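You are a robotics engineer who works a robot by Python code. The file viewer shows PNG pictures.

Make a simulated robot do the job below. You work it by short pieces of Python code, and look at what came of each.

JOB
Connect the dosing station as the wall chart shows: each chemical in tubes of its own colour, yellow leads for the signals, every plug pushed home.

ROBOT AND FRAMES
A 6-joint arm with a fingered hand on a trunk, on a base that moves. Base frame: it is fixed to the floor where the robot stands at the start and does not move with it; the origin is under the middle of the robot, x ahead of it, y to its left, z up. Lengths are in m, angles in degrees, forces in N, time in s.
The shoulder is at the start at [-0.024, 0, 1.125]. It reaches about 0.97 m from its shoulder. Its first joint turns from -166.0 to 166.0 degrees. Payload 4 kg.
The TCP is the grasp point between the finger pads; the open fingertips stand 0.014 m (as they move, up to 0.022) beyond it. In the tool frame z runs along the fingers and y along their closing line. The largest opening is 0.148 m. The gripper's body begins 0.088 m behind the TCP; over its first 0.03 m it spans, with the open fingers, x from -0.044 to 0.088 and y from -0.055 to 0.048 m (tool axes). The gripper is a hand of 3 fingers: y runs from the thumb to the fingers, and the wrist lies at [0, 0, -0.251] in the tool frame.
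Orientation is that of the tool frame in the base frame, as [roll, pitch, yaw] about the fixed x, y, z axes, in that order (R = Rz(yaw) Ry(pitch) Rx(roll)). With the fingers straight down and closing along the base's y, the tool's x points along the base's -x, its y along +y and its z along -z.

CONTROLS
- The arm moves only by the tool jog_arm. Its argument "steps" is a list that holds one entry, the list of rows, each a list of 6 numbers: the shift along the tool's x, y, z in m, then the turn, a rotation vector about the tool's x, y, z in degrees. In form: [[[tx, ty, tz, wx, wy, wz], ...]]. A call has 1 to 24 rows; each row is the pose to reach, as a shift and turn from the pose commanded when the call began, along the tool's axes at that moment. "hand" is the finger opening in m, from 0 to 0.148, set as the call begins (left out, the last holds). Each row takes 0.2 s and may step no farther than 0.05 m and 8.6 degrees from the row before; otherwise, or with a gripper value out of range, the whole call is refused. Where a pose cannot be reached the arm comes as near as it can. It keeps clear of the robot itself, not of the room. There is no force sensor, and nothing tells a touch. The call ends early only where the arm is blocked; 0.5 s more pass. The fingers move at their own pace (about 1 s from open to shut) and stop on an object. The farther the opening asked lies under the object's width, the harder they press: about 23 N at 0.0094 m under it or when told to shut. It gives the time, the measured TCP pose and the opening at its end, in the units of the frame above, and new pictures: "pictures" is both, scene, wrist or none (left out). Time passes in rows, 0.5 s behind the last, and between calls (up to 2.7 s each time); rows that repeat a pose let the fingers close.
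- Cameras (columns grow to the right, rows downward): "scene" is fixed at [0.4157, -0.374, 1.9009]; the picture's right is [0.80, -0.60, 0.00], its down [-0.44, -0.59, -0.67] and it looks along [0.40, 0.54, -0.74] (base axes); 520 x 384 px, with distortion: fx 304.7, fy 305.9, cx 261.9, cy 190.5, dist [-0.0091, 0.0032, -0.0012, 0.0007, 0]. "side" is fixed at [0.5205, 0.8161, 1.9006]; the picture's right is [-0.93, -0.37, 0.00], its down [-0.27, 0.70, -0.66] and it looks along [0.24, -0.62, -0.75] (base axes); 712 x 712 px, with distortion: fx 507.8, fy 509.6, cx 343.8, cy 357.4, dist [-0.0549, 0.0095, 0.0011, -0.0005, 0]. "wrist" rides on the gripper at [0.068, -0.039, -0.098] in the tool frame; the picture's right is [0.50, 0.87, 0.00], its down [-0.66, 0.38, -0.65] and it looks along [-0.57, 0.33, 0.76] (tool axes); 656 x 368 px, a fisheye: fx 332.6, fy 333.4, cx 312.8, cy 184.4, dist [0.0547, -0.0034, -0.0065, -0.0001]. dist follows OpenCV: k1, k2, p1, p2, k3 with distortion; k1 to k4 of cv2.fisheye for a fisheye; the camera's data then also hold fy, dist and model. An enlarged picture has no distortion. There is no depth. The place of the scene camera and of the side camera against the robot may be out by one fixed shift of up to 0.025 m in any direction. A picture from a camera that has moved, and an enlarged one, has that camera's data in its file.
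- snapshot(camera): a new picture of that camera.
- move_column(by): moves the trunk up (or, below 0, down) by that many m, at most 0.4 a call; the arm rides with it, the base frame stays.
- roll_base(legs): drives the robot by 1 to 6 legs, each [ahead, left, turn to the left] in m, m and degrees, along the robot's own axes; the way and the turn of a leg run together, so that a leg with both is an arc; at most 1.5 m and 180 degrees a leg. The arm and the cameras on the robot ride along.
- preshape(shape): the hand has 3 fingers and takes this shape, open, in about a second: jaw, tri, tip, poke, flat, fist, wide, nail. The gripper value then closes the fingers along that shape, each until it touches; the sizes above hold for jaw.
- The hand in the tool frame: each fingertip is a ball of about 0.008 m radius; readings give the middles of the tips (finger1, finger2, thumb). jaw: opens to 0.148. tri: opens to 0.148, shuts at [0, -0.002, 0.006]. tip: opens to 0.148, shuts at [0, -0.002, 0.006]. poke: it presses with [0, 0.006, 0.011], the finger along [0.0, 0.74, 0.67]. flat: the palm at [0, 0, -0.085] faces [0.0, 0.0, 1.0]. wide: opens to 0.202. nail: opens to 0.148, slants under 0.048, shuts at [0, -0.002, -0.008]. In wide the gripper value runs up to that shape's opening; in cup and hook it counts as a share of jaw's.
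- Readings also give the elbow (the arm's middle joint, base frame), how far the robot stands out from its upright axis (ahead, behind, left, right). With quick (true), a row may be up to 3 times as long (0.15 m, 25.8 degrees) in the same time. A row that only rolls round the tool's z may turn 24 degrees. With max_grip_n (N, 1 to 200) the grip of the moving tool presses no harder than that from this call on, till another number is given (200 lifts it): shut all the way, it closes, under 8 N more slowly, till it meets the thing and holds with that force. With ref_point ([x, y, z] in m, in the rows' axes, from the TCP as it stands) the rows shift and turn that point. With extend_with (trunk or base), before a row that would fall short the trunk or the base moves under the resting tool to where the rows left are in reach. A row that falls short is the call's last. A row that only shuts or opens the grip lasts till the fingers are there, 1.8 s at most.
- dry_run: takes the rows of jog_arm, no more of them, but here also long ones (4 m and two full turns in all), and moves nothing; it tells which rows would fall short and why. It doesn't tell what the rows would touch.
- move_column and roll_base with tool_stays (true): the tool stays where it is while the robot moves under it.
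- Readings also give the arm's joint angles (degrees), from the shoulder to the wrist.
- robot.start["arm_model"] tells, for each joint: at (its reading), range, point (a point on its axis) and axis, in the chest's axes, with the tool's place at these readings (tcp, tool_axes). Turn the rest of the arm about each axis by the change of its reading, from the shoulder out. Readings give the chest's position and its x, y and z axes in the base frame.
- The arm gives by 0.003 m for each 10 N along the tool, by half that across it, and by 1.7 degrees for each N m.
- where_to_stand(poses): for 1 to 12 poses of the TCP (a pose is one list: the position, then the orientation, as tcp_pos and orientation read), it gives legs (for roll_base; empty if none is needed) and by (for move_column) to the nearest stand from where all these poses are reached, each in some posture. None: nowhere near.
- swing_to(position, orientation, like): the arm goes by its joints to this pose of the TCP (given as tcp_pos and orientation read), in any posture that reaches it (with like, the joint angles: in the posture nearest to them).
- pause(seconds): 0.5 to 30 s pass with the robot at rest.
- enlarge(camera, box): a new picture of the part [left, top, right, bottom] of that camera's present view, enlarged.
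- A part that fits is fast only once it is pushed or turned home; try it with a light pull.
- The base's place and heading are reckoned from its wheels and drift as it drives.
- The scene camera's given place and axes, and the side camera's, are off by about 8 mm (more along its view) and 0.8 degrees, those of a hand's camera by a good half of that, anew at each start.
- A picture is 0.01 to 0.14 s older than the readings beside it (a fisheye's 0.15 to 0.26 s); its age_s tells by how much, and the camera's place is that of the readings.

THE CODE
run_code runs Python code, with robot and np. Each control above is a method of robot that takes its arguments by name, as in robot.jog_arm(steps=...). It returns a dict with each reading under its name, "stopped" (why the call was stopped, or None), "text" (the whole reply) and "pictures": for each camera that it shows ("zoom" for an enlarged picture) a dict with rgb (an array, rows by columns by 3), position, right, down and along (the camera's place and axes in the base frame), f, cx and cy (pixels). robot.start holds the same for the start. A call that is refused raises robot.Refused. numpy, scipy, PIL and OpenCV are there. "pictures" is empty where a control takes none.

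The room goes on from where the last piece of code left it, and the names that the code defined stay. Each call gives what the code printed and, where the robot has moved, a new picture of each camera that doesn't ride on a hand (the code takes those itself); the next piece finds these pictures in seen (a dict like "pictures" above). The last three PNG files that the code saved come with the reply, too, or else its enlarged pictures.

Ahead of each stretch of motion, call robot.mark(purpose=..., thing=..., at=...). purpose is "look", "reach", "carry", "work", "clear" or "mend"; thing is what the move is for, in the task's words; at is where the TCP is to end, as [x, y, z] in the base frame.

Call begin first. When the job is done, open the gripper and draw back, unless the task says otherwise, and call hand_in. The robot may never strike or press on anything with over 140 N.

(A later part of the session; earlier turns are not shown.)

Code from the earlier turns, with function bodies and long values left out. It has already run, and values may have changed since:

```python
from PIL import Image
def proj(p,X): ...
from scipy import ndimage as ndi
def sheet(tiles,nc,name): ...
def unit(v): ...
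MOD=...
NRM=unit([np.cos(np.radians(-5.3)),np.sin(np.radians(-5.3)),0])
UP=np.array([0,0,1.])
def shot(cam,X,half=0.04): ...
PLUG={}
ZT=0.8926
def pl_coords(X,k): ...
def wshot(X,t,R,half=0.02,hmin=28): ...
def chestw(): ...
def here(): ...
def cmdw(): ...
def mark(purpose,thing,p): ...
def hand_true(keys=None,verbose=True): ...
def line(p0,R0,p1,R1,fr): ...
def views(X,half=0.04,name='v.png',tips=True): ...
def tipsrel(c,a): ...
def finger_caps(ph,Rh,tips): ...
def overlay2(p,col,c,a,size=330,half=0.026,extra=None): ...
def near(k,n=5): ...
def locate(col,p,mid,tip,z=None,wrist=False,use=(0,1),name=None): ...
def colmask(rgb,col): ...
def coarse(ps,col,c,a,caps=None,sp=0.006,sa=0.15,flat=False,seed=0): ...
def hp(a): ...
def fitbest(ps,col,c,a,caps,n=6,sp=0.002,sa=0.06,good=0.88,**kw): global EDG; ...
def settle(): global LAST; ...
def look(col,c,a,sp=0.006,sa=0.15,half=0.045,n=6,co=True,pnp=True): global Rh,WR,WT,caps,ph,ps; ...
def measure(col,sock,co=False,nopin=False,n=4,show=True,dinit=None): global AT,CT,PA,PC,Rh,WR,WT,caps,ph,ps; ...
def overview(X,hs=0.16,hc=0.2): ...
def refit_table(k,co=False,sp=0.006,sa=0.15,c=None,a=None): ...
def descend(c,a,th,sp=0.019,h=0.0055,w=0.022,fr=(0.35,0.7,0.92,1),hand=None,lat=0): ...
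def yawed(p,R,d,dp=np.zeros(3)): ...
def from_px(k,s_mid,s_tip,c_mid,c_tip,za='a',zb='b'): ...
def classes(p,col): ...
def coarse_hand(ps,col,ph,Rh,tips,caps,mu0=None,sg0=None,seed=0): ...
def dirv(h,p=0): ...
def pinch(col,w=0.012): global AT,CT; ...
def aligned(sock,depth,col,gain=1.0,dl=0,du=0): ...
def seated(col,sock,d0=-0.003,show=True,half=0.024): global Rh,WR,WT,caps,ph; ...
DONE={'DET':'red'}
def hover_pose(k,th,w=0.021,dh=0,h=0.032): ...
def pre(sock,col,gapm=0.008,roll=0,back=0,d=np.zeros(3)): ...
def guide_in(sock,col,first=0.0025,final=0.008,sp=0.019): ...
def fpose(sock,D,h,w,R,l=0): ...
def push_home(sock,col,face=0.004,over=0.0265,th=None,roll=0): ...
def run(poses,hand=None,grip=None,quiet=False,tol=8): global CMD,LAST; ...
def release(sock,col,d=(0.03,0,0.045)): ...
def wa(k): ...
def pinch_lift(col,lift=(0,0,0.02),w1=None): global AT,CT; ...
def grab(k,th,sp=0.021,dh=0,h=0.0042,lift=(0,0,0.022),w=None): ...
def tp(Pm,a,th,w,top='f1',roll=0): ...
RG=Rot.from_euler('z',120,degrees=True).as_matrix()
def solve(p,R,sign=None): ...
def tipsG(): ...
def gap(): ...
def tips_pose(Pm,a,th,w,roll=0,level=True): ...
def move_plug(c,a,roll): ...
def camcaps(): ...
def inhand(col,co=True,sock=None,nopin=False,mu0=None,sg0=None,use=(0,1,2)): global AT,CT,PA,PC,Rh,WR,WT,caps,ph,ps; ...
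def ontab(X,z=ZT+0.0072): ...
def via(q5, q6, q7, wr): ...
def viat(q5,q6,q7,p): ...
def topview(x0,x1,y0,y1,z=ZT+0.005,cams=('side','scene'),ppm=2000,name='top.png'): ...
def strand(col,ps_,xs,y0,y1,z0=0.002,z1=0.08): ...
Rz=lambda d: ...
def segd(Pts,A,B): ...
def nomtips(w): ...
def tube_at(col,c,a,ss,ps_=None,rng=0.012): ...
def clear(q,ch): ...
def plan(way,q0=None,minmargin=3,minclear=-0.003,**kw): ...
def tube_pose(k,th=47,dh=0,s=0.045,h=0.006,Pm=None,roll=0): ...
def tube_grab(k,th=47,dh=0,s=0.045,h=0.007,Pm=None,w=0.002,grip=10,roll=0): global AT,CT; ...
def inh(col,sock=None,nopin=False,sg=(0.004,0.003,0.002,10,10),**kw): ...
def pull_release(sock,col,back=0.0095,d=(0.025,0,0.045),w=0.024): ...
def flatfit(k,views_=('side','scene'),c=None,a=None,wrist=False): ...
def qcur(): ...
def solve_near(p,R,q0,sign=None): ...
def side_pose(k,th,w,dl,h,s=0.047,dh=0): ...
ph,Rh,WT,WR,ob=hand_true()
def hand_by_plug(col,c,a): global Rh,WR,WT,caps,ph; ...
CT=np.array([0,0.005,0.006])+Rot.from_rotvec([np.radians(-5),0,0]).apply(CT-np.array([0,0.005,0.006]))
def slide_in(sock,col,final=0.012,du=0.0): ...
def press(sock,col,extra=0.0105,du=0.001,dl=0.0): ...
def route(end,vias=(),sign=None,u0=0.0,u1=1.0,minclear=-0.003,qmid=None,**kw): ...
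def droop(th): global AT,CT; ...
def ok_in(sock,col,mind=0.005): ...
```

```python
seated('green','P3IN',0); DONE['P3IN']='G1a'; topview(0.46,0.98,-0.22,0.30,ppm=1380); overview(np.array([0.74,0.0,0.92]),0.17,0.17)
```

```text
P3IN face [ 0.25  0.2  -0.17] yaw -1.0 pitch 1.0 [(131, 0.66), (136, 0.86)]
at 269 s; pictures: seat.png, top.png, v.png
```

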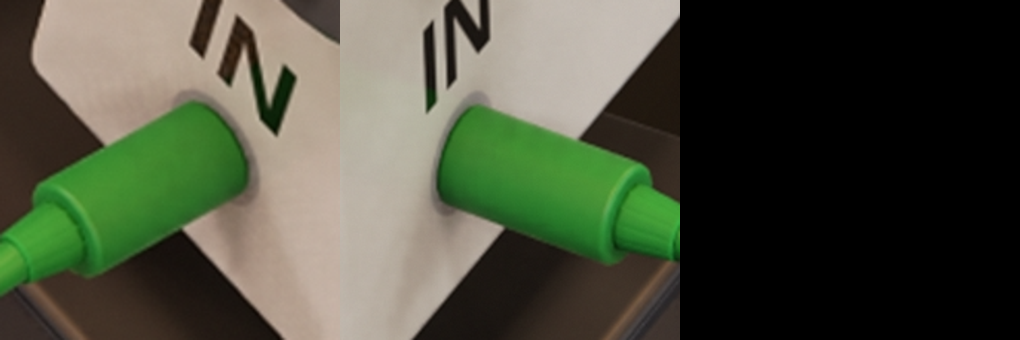

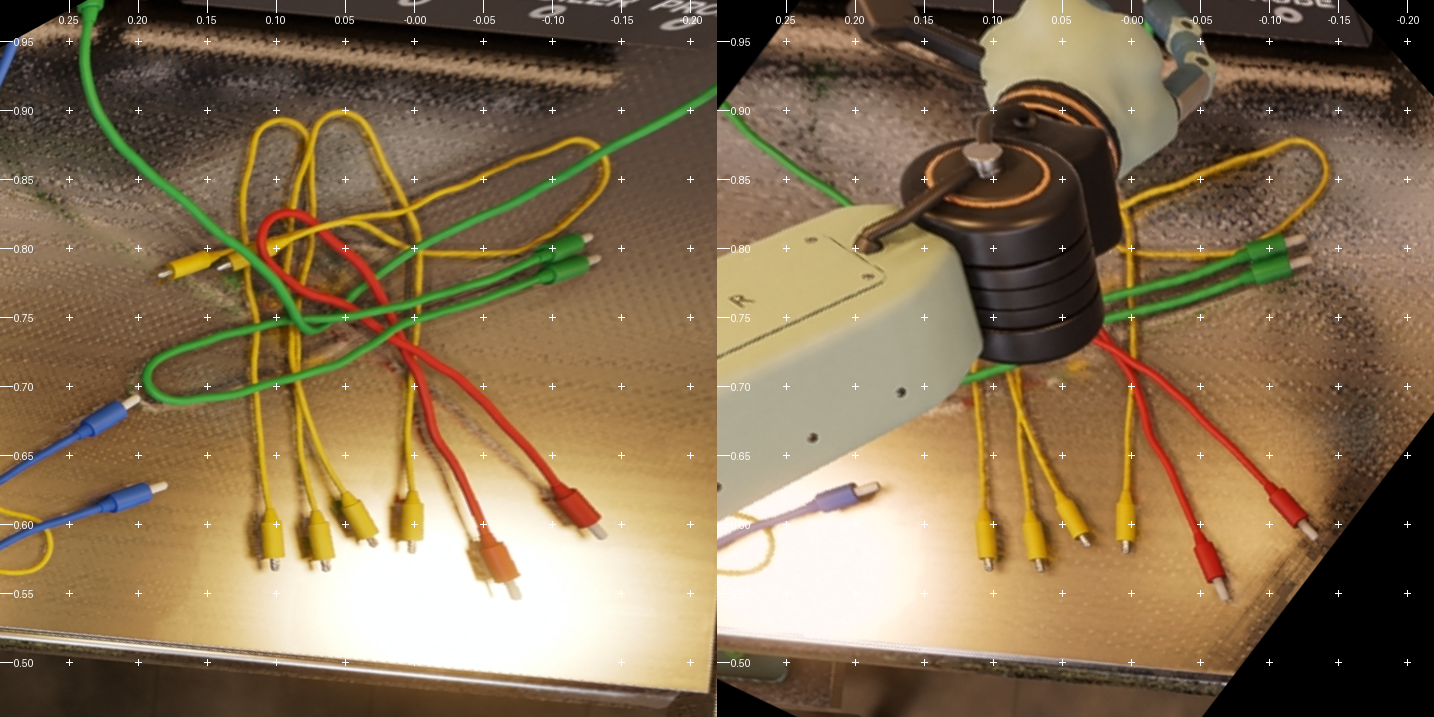

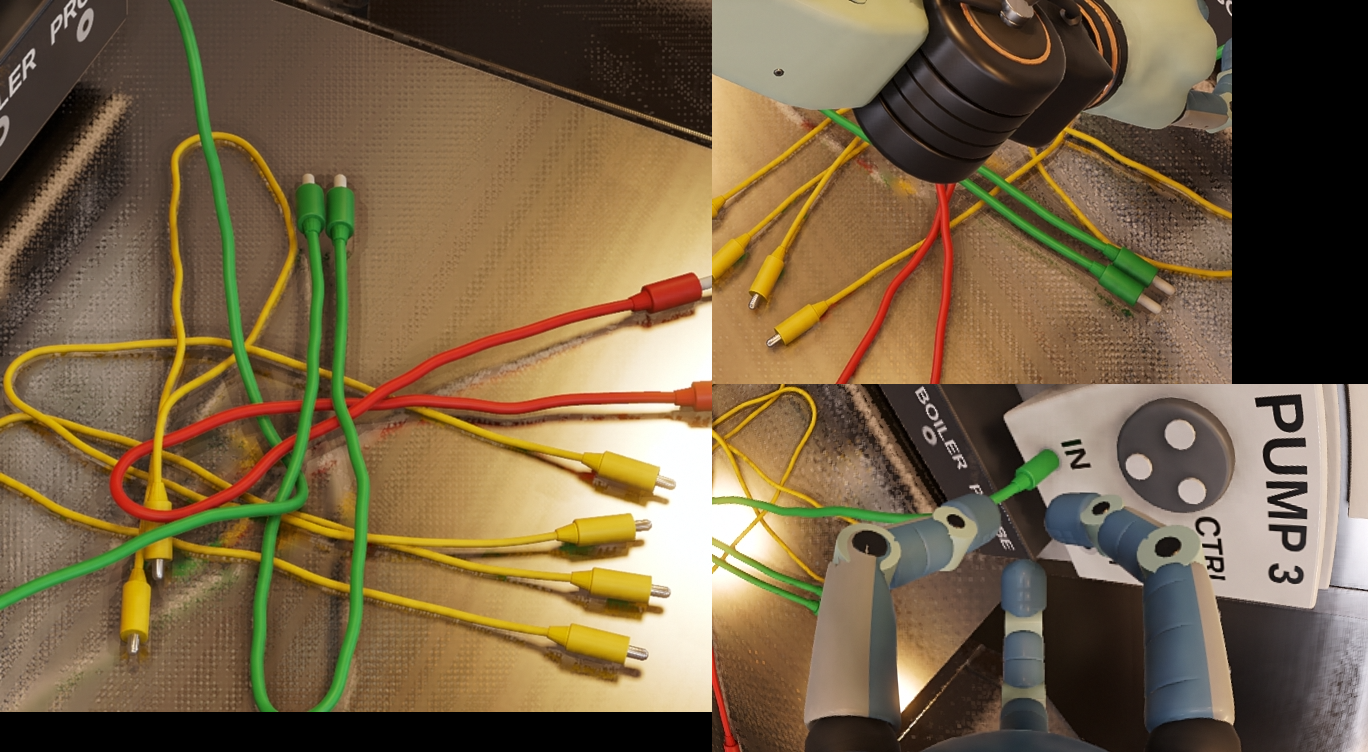

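```python
tl=from_px('G2a',(311,208),(308,175),(1133,268),(1172,291))+from_px('G2b',(342,210),(339,175),(1122,283),(1160,309)); sheet(tl,4,'fit.png')
for k in ('G2a','G2b'):
    c,a=PLUG[k]; print(k,(c[2]-ZT)*1000); tube_at('green',c,a,[0.035,0.045,0.055,0.07,0.09],rng=0.007)
c,a=PLUG['G2b']; c2,a2=PLUG['G2a']; l=unit(np.cross(UP,a))
for s in (0,0.027,0.045,0.06): X=c2-s*a2; print('G2a pt',s,'along %.1f left %.1f'%((X-c)@a*1000,(X-c)@l*1000))
X=np.array([0.84,-0.03,0.98]); pa=shot('side',X,0.13); pw=wshot(X,WT,WR,half=0.13); print(pw is None)
if pw is not None: sheet([Image.fromarray(pa['rgb']).resize((500,500)),Image.fromarray(pw['rgb']).resize((500,500))],2,'v.png')
```

```text
G2a [ 0.803  -0.1123  0.9002] heading -68.4 pitch -10.7 [(124, 0.96), (155, 0.72)]
G2b [ 0.7875 -0.1164  0.9002] heading -71.4 pitch -5.2 [(132, 0.84), (182, 0.79)]
G2a 7.5765043512178165
s 35 left -2.2 h 18.0 r 3.5 | s 45 left -0.9 h 14.9 r 2.8 | s 55 left -1.0 h 15.4 r 3.0 | s 70 left -1.4 h 16.9 r 2.8 | s 90 left -0.1 h 18.6 r 2.9 | 
G2b 7.587293942740603
s 35 left -0.2 h 16.7 r 3.4 | s 45 left 3.4 h 27.2 r 3.0 | s 55 left 0.2 h 17.6 r 2.9 | s 70 left -1.4 h 11.3 r 2.8 | s 90 left -1.5 h 13.1 r 2.8 | 
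G2a pt 0 along 1.0 left 16.0
G2a pt 0.027 along -25.8 left 14.6
G2a pt 0.045 along -43.7 left 13.7
G2a pt 0.06 along -58.6 left 12.9
False
at 269 s; pictures: fit.png, v.png
```

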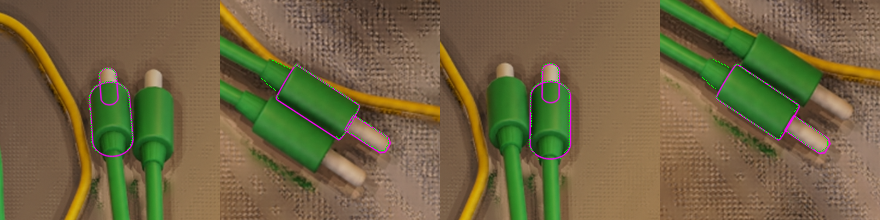

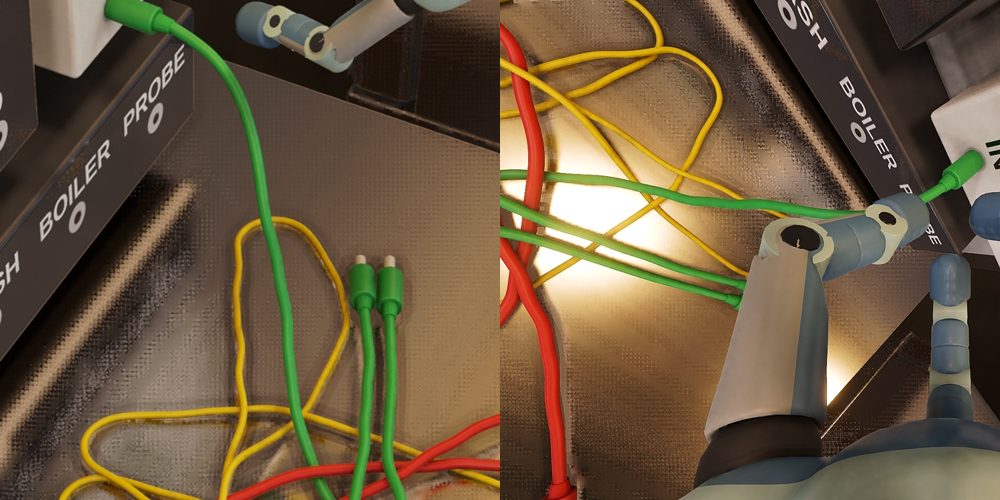

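```python
def strand_y(col,ps_,ys,x0,x1,z0=0.002,z1=0.2,Xr=None):
    Xr=np.array([(x0+x1)/2,np.mean(ys),ZT+(z0+z1)/2]); DT=[ndi.distance_transform_edt(classes(p,col)[0])/(p['f']/np.linalg.norm(Xr-p['position']))*1000 for p in ps_]
    for y in ys:
        xx,zz=np.meshgrid(np.arange(x0,x1,0.0007),ZT+np.arange(z0,z1,0.0007)); Pt=np.stack([xx.ravel(),np.full(xx.size,y),zz.ravel()],1)
        v=np.min([ndi.map_coordinates(D,proj(p,Pt)[:,::-1].T,order=1) for D,p in zip(DT,ps_)],0).reshape(xx.shape); lab,n=ndi.label(v>1.3); o=[]
        for i in range(1,n+1): m=lab==i; o.append((float(round(xx[m].mean(),4)),float(round((zz[m].mean()-ZT)*1000))))
        print(round(y,3),o)
strand_y('green',[pa,pw],np.arange(-0.075,0.06,0.015),0.74,0.92)
```

```text
-0.075 [(0.7753, 31.0), (0.7889, 29.0), (0.9114, 188.0), (0.8893, 182.0), (0.894, 185.0)]
-0.06 [(0.7702, 36.0), (0.7827, 35.0), (0.8541, 146.0), (0.855, 151.0)]
-0.045 [(0.7654, 43.0), (0.7771, 44.0), (0.8405, 125.0)]
-0.03 [(0.7726, 55.0), (0.7554, 10.0), (0.7587, 36.0), (0.765, 83.0), (0.8284, 103.0)]
-0.015 [(0.8146, 74.0)]
0.0 [(0.8058, 56.0)]
0.015 [(0.7638, 119.0), (0.7666, 145.0)]
0.03 [(0.7533, 44.0), (0.754, 52.0)]
0.045 []
0.06 []
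at 269 s; pictures: none, as the robot has not moved
```

```python
AT=unit([0,-np.cos(np.radians(47)),np.sin(np.radians(47))])
hov=tube_pose('G2a',45,17,s=0.044,h=0.045); hov=(hov[0]+np.array([-0.004,0,0]),hov[1]); pc,Rc=cmdw(); print(pc)
P_=route(hov,[[0.80,-0.095,1.09],[0.77,-0.085,1.0]],sign=-1,u1=0.9)
LEG=np.array([(0.91,-0.082,180),(0.89,-0.075,176),(0.854,-0.06,148),(0.84,-0.045,125),(0.828,-0.03,103),(0.815,-0.015,74),(0.806,0,56),(0.79,0.02,40)]); LEG[:,2]=ZT+LEG[:,2]/1000
def dens(L,n=60): return np.array([np.interp(np.linspace(0,len(L)-1,n),np.arange(len(L)),L[:,j]) for j in range(3)]).T
def hand_caps(p,R,w): return finger_caps(p,R,nomtips(w))+[(p+R@np.array([0.03,-0.017,-0.13]),p+R@np.array([0.08,-0.046,-0.115]),0.009),(p+R@np.array([0.078,-0.045,-0.115]),p+R@np.array([0.082,-0.047,-0.12]),0.019)]
def lead_clear(P_,L,w=0.019):
    o=[]
    for p,R in P_:
        ds=[segd(L,A,B).min()-r-0.0034 for A,B,r in hand_caps(p,R,w)]; o.append('%.0f/%d'%(min(ds)*1000,np.argmin(ds)))
    print(' '.join(o))
lead_clear(P_+[tube_pose('G2a',45,17,s=0.044,h=h) for h in (0.03,0.012)],dens(LEG))
```

```text
[ 0.851  -0.0813  1.1183]
rows 18 min clear 0.058 table0 at 17 margin 21 min|q6| 22 end q [ 20.  27. 116.  63. -22.  24.]
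(0.838 -0.086 1.114 h-1 p7 r1) (0.804 -0.095 1.095 h-14 p13 r5) (0.789 -0.094 1.072 h-25 p14 r5) (0.777 -0.091 1.043 h-35 p12 r3) (0.770 -0.087 1.010 h-44 p7 r1) (0.774 -0.079 0.972 h-51 p0 r1) (0.783 -0.072 0.945 h-51 p-2 r0)
45/6 48/6 50/6 51/6 50/6 49/6 49/6 48/6 48/6 47/6 46/7 43/7 40/7 36/7 30/7 22/7 13/8 5/8 2/8 6/8
at 269 s; pictures: none, as the robot has not moved
```

```python
mark('reach','second green tube just behind its first plug',hov[0]); run(P_,hand=0.018)
```

```text
t 272.7 err [2.7 1.9 1.6] [ 0. -0. -0.] w 0.0172 tips [[14.0, 8.6, 5.4], [-14.9, 8.6, 5.6], [0.4, -17.3, 6.1]] q [ 20.  27. 116.  64. -22.  23.]
at 273 s; pictures: scene, side
```

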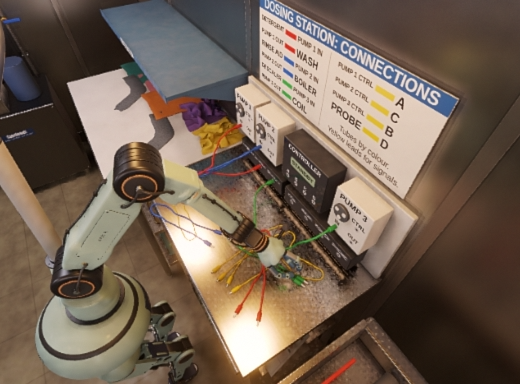

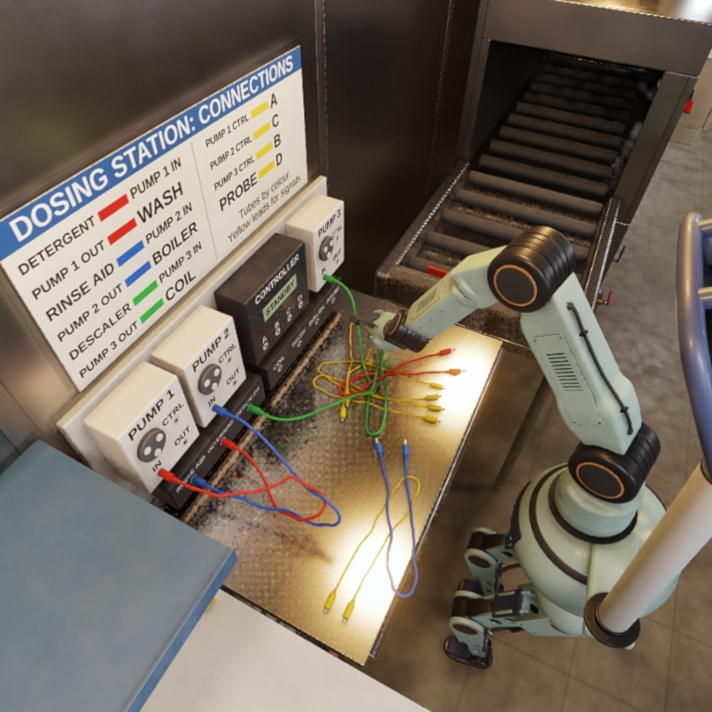

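```python
c,a=PLUG['G2a']; ph,Rh,WT,WR,ob=hand_true(); print('true-cmd',((ph-cmdw()[0])*1000).round(1)); tipsrel(c,a); ps=views(c-0.04*a+[0,0,0.012],0.06)
p=wshot(c-0.008*a,WT,WR,half=0.05); p2=shot('scene',c-0.008*a,0.05); sheet([overlay2(p,'green',c,a,size=400,half=0.045),overlay2(p2,'green',c,a,size=400,half=0.045)],2,'fit.png')
```

```text
pnp [] dt [0. 0. 0.] dr [0. 0. 0.] res []
true-cmd [2.8 1.9 1.6]
f1 over table 62.2 along -40.5 lat 3.5 up 47.9 dist 48.1
f2 over table 44.4 along -49.6 lat -15.4 up 28.1 dist 32.0
th over table 44.2 along -57.7 lat 13.5 up 26.4 dist 29.7
at 273 s; pictures: v.png, fit.png
```

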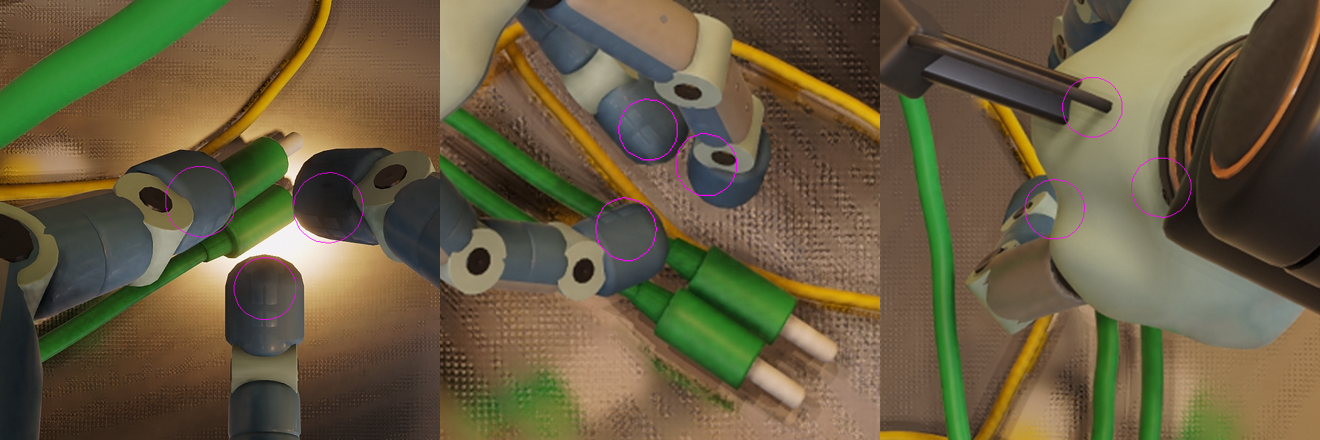

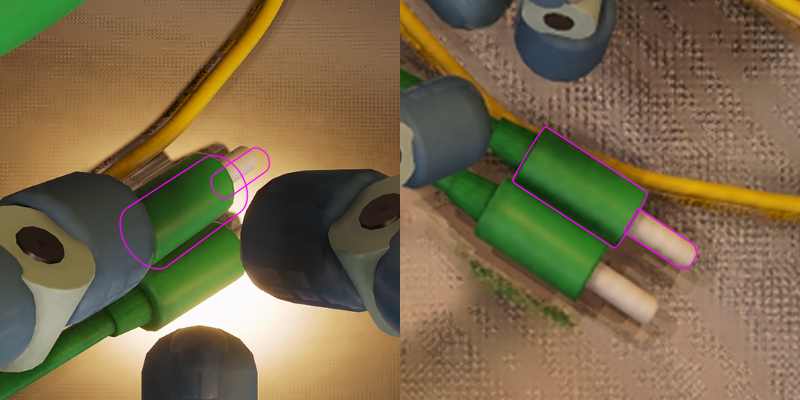

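```python
ph=here()[0]+0.001*unit(a*[1,1,0]); l=unit(np.cross(UP,a))
tube_grab('G2a',45,15,s=0.044,h=0.0115,Pm=c-0.044*a+0.001*l,w=0.0)
```

```text
t 274.0 err [0.3 1.2 4. ] [-0.2 -0.4  0.2] w 0.0172 tips [[14.0, 8.6, 5.4], [-11.4, 8.8, 4.0], [0.4, -17.3, 6.1]] q [ 19.  32. 115.  60. -25.  30.]
t 275.2 err [1.3 1.9 3.3] [-0.3 -0.3  0.2] w 0.0 tips [[6.7, 3.7, 5.2], [-5.7, 6.9, 6.4], [0.9, -10.7, 6.7]] q [ 19.  32. 115.  59. -25.  30.]
at 275 s; pictures: scene, side
```

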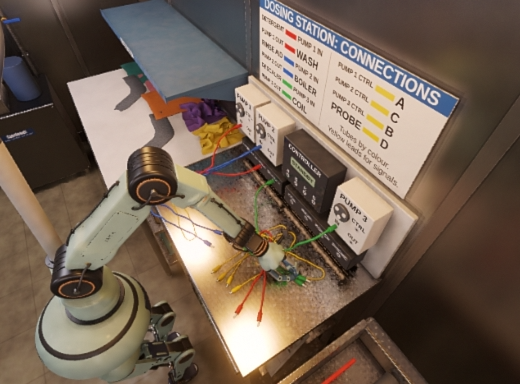

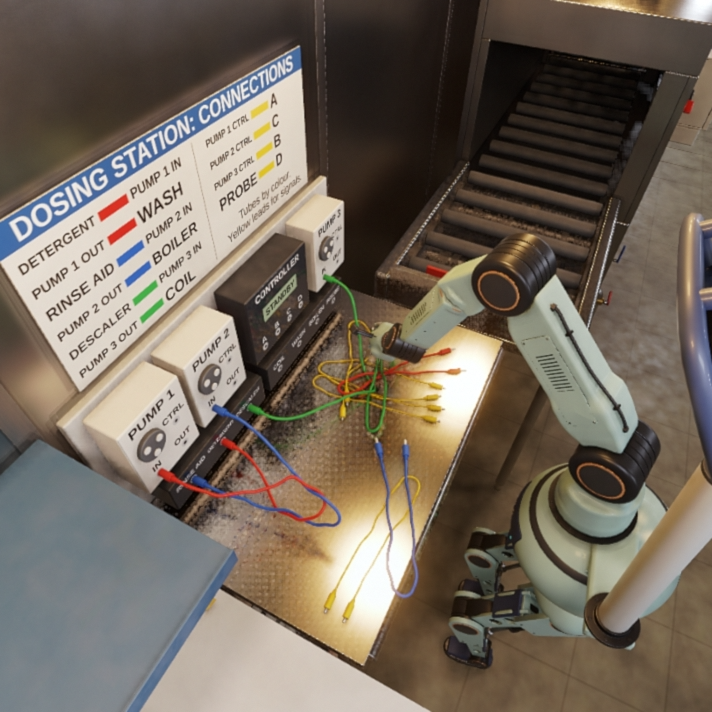

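```python
inh('green'); ps=views(ph+Rh@np.array([0,0,0.006]),0.06)
```

```text
t 275.2 w 0.0 gap 18.8 tilt 51.7 side 7.4 | (along,left,up) R,L,top [[-46.5, -9.4, 3.8], [-50.5, 8.8, 1.2], [-42.9, 0.1, 11.8]] [(112, 0.55), (180, 0.76), (9, 0.33)] socks 0 [ 0.8116 -0.1139  0.8991] heading -60.7 pitch -6.2
at 275 s; pictures: fit.png, v.png
```

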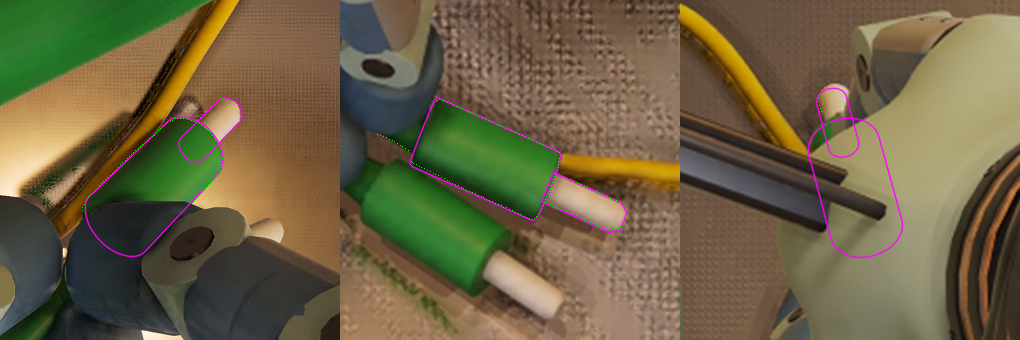

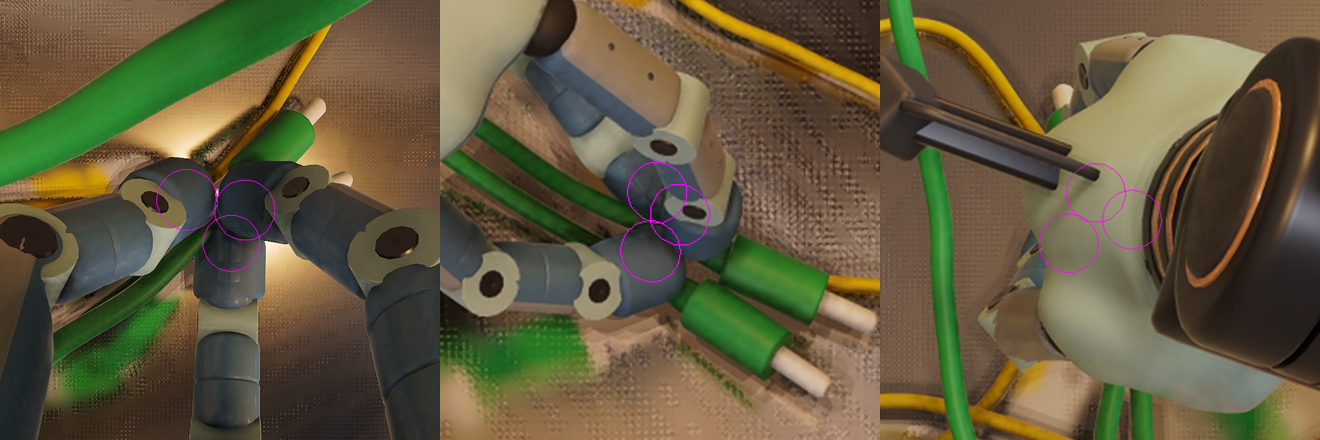

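```python
droop(57); pc,Rc=cmdw(); ph=pc+np.array([0.001,0.001,0.0005])
end=pre('COIL','green',gapm=0.012,roll=0)
P_=route(end,[pc+[-0.012,0.006,0.028],[0.75,-0.025,0.985],[0.755,0.05,1.02],[0.82,0.12,1.005]],sign=-1,u0=0.06,u1=0.85,vp=0.028,vr=6)
lead_clear(P_,dens(LEG),0.003); print([round(float(segd(dens(LEG),p,p+R@RG@(CT+0.016*AT)).min()*1000)) for p,R in P_])
```

```text
rows 16 min clear 0.039 table0 at 0 margin 9 min|q6| 25 end q [ 11.  28. 120. -22. -34.  73.]
(0.778 -0.070 0.926 h-61 p-11 r0) (0.757 -0.047 0.967 h-55 p-9 r-0) (0.750 -0.006 0.998 h-45 p-5 r-1) (0.754 0.039 1.019 h-34 p-2 r-1) (0.771 0.080 1.017 h-22 p-1 r-1) (0.812 0.115 1.008 h-12 p-0 r-1) (0.853 0.136 0.987 h-7 p0 r-0) (0.874 0.143 0.970 h-5 p-0 r-0) (0.879 0.144 0.966 h-5 p-0 r0)
6/8 15/8 34/7 42/6 47/6 59/6 71/3 76/3 78/3 79/4 82/4 78/5 77/5 78/5 80/5 81/5
[77, 69, 66, 57, 37, 22, 37, 58, 83, 107, 123, 134, 143, 149, 154, 156]
at 275 s; pictures: none, as the robot has not moved
```

```python
mark('carry','first plug of the second green tube, to COIL',end[0]); run(P_)
```

```text
t 279.1 err [0.8 2.2 2.8] [-0.1 -0.3 -0.2] w 0.0 tips [[4.6, 1.9, 6.2], [-5.7, 5.9, 6.2], [0.9, -10.7, 6.7]] q [ 11.  28. 120. -22. -34.  72.]
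at 279 s; pictures: scene, side
```

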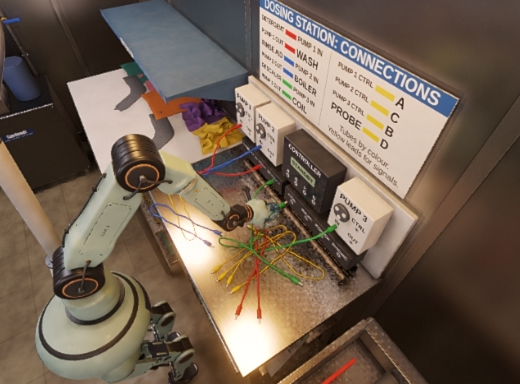

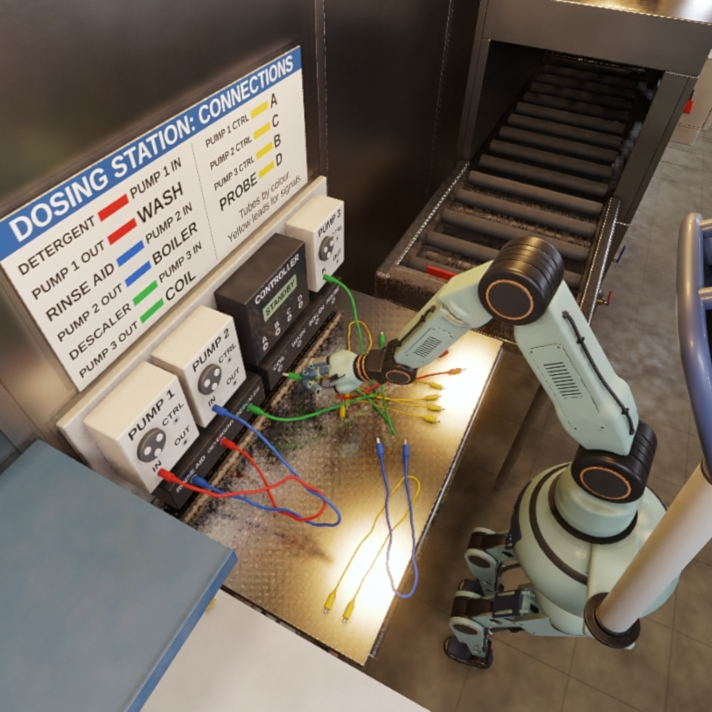

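```python
inh('green',sock='COIL'); overview(np.array([0.78,0.08,0.95]),0.26,0.26)
```

```text
t 279.1 w 0.0 gap 17.9 tilt 60.3 side -2.9 | (along,left,up) R,L,top [[-48.1, -8.9, 3.8], [-48.1, 8.8, 1.3], [-44.2, -0.5, 9.8]] [(132, 0.47), (117, 0.66), (175, 0.86)] socks 5 [0.9323 0.15   0.9561] heading 4.9 pitch -3.2
  tip (depth,left,up) [-13.27  11.42  -2.44] face [-28.91   8.6   -1.56] yaw 10.2 pitch -3.2 hand-cmd [1.6 1.  1.7]
at 279 s; pictures: fit.png, v.png
```

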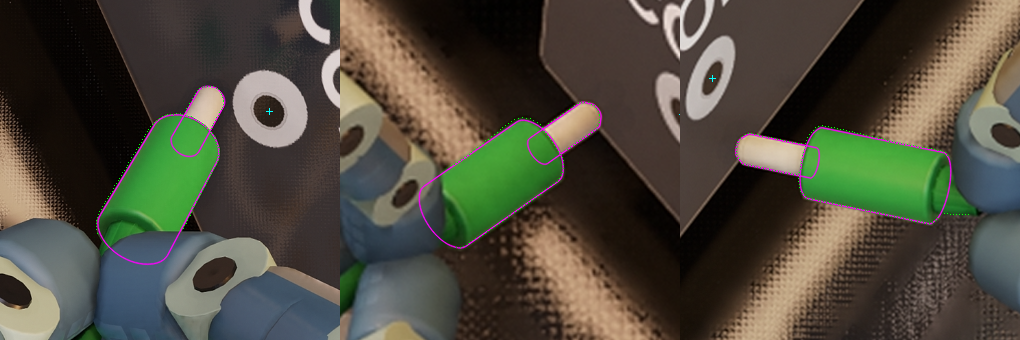

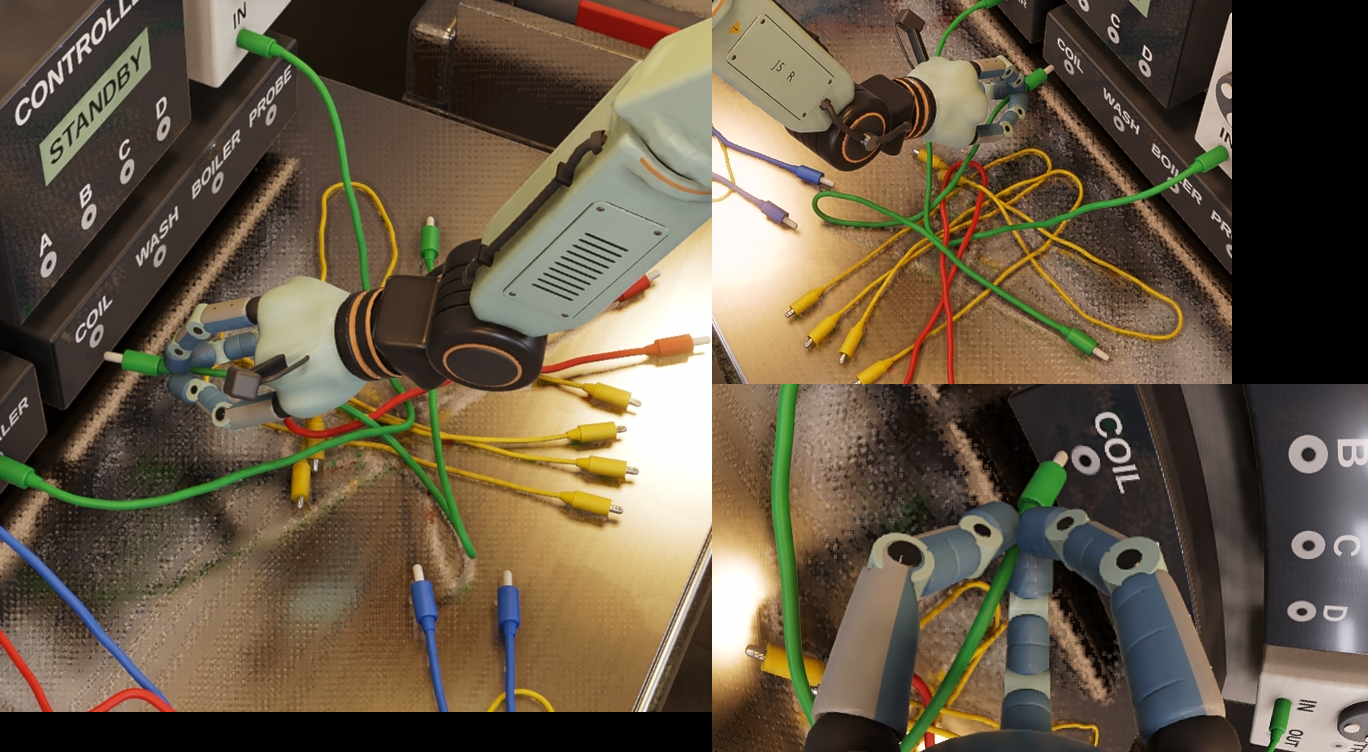

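```python
def align_to(sock,col,d=-0.005,gain=1.0):
    pc,Rc=cmdw(); e=aligned(sock,d,col,gain=gain); q=solve_near(*e,qcur()); ang=np.degrees(np.arccos(min(1,PA@NRM))); print(np.degrees(q).round(),clear(q,chestw()))
    run(line(pc,Rc,*e,(0.3,0.65,0.92,1) if ang<16 else (0.12,0.33,0.56,0.78,0.94,1)))
align_to('COIL','green')
```

```text
[  6.  29. 121.   2. -38.  60.] (np.float64(0.0670767875676749), 'panel0')
t 280.6 err [ 1.1  1.7 -0.2] [-0.4 -0.3  0.2] w 0.0 tips [[4.6, 1.9, 6.2], [-5.7, 5.9, 6.2], [0.9, -10.7, 6.7]] q [  6.  29. 121.   2. -38.  59.]
at 281 s; pictures: scene, side
```

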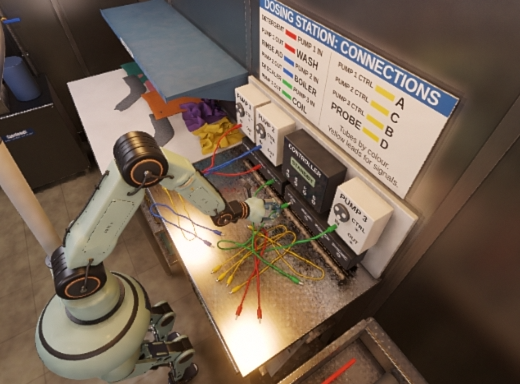

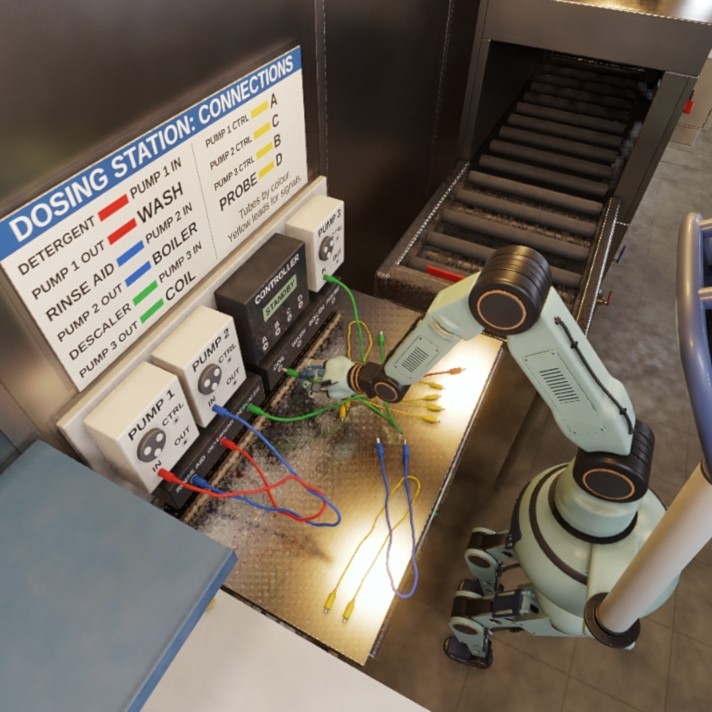

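```python
def ok_pre(sock,col):
    m=MOD['sig' if col=='yellow' else 'tube']; t=pl_coords(PC+PA*m['pl'],sock)
    return -0.009<t[0]<-0.002 and np.linalg.norm(t[1:])<0.0035 and PA@NRM>np.cos(np.radians(4))
inh('green',sock='COIL',sg=(0.002,0.002,0.002,5,5))
```

```text
t 280.6 w 0.0 gap 17.9 tilt 60.5 side -2.2 | (along,left,up) R,L,top [[-48.4, -8.6, 3.9], [-48.5, 9.1, 1.4], [-44.6, -0.1, 9.9]] [(115, 0.38), (136, 0.55), (158, 0.8)] socks 5 [0.9397 0.1399 0.9564] heading -5.5 pitch -0.2
  tip (depth,left,up) [-4.73 -0.86 -1.32] face [-20.65  -0.79  -1.26] yaw -0.2 pitch -0.2 hand-cmd [1.5 0.8 0.8]
at 281 s; pictures: fit.png
```

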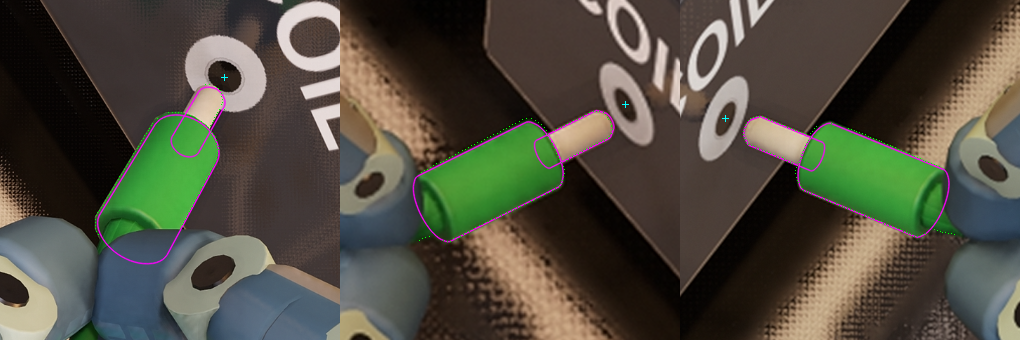

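```python
slide_in('COIL','green')
```

```text
t 282.1 err [-2.2  1.7  0.3] [-0.3 -0.1 -0.1] w 0.0 tips [[4.6, 1.9, 5.3], [-5.7, 5.9, 6.2], [0.9, -10.7, 6.7]] q [  6.  30. 118.   2. -36.  59.]
at 282 s; pictures: scene, side
```

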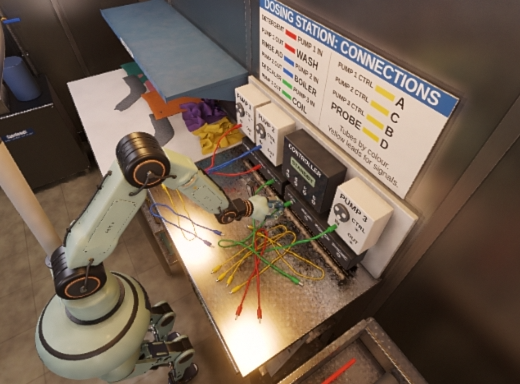

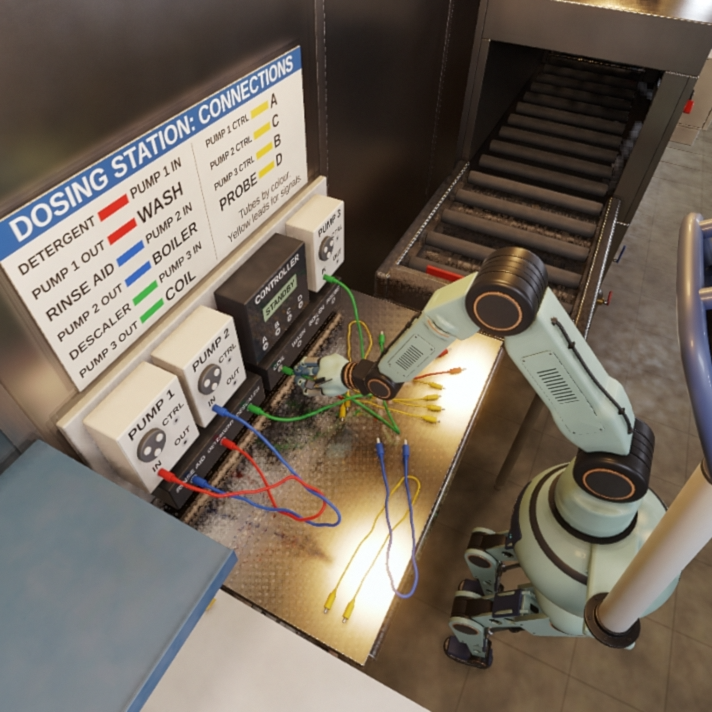

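```python
inh('green',sock='COIL',nopin=True,sg=(0.003,0.002,0.002,5,5))
if ok_in('COIL','green'): press('COIL','green',du=0.0004)
```

```text
t 282.1 w 0.0 gap 17.9 tilt 60.3 side -2.7 | (along,left,up) R,L,top [[-47.0, -9.1, 3.4], [-47.0, 8.6, 1.0], [-43.9, -0.6, 9.9]] [(97, 0.69), (95, 0.52), (122, 0.72)] socks 4 [0.9531 0.1393 0.958 ] heading -5.0 pitch 0.2
  tip (depth,left,up) [8.7  0.   0.38] face [-7.22 -0.07  0.32] yaw 0.3 pitch 0.2 hand-cmd [-0.3  0.1  0.4]
t 283.5 err [-7.9  1.7  1.4] [-0.3  0.3 -0.2] w 0.0 tips [[2.6, 1.1, 5.0], [-7.4, 4.9, 6.2], [0.9, -10.7, 6.7]] q [  6.  31. 116.   3. -34.  59.]
at 283 s; pictures: scene, side, fit.png
```

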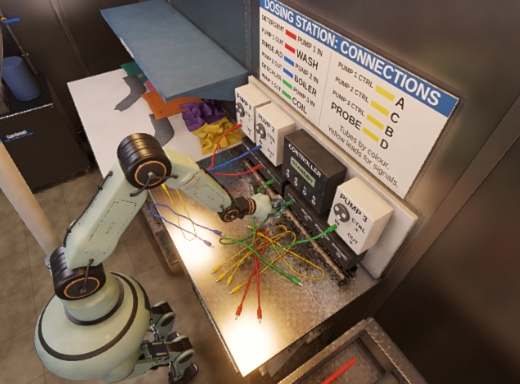

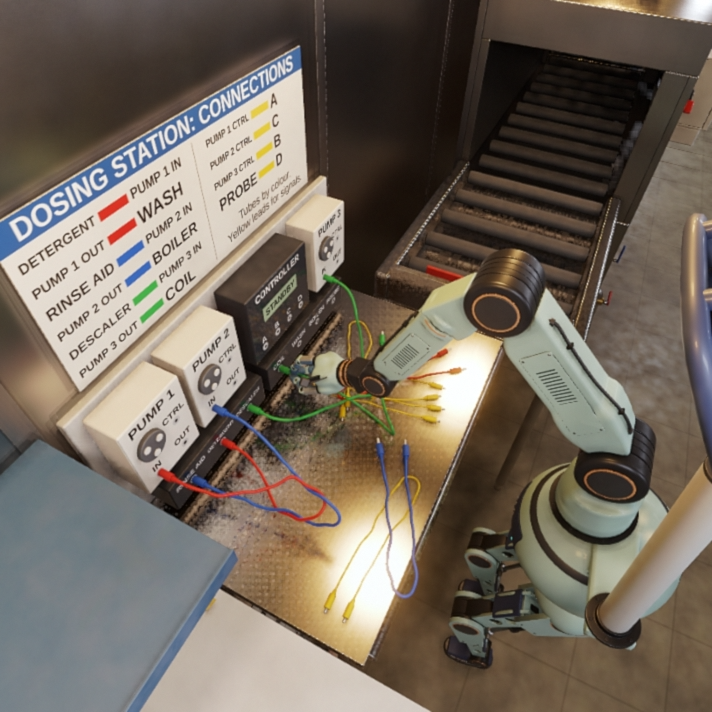

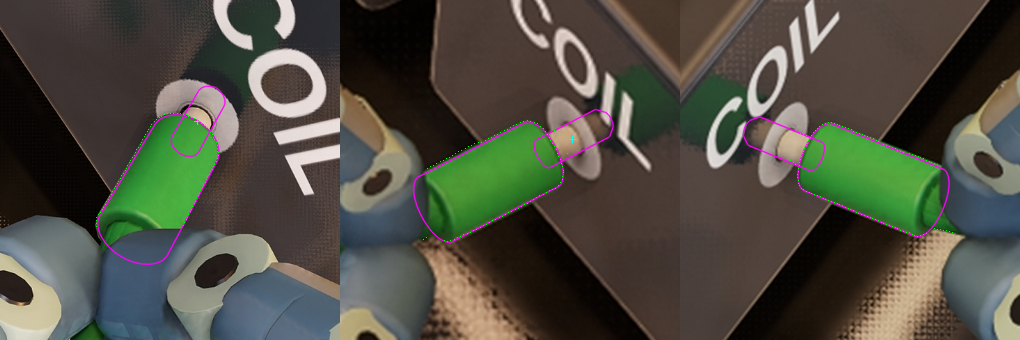

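```python
inh('green',sock='COIL',nopin=True,sg=(0.005,0.003,0.002,5,5))
```

```text
t 283.5 w 0.0 gap 17.7 tilt 59.0 side -2.8 | (along,left,up) R,L,top [[-45.1, -8.8, 2.8], [-44.1, 8.8, 2.0], [-42.3, -0.6, 9.2]] [(91, 0.8), (89, 0.55), (109, 0.75)] socks 4 [0.9607 0.1391 0.9582] heading -5.2 pitch 1.1
  tip (depth,left,up) [16.29  0.45  0.82] face [0.37 0.41 0.52] yaw 0.1 pitch 1.1 hand-cmd [-7.6  0.6  0.8]
at 283 s; pictures: fit.png
```

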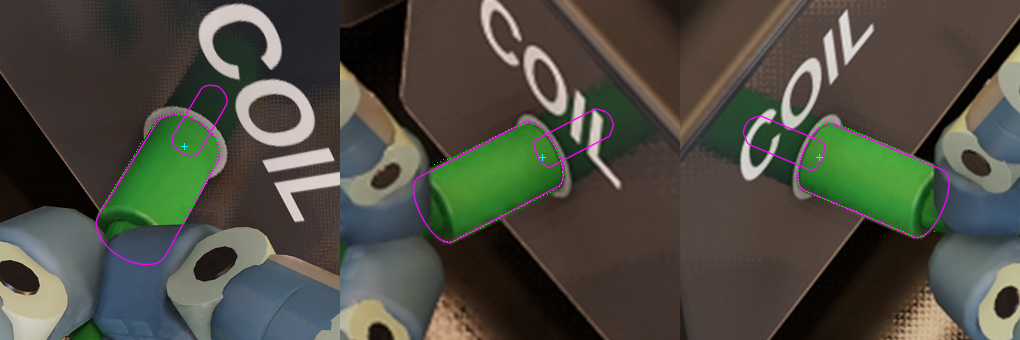

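```python
pull_release('COIL','green',back=0.011,d=(0.035,-0.01,0.05),w=0.02)
```

```text
t 284.3 err [1.2 0.  1. ] [-0.3 -0.  -0.1] w 0.0 tips [[2.6, 1.1, 5.0], [-7.4, 4.9, 6.2], [0.9, -10.7, 6.7]] q [  6.  31. 117.   2. -35.  59.]
t 286.4 err [-0.   2.6  0.8] [-0.4 -0.1 -0. ] w 0.0207 tips [[16.5, 8.4, 5.9], [-16.4, 8.4, 5.6], [0.5, -19.2, 6.5]] q [  7.  21. 124.   0. -32.  60.]
at 286 s; pictures: scene, side
```

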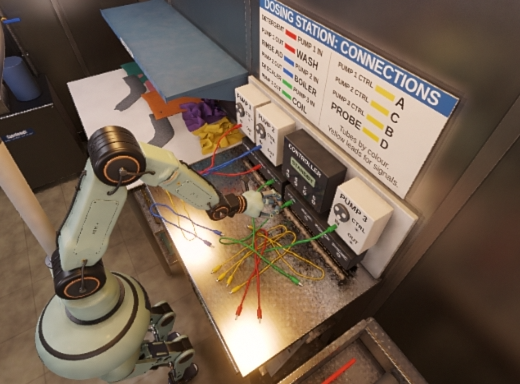

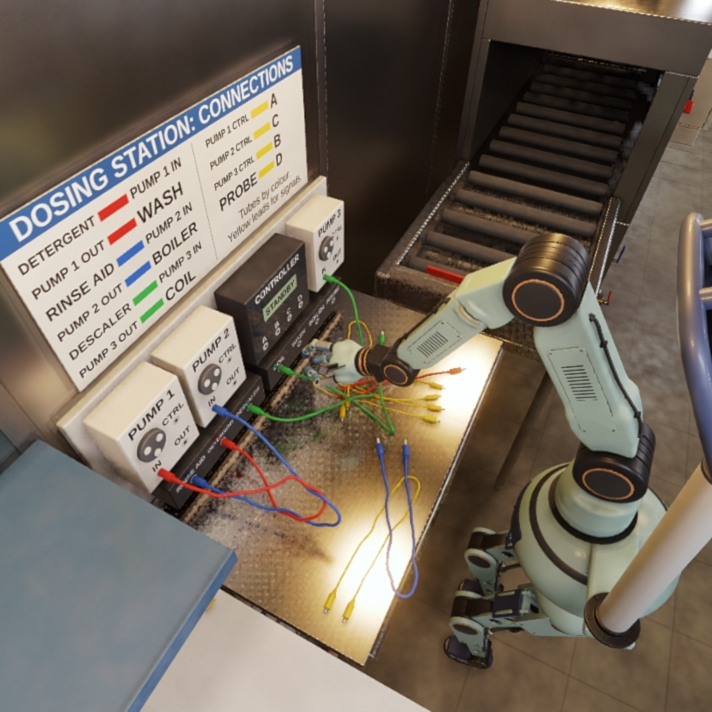

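```python
seated('green','COIL',0); DONE['COIL']='G2a'; overview(np.array([0.76,-0.02,0.92]),0.19,0.19)
```

```text
COIL face [0.45 0.17 0.27] yaw -0.4 pitch 1.1 [(131, 0.47), (111, 0.57), (126, 0.72)]
at 286 s; pictures: seat.png, v.png
```

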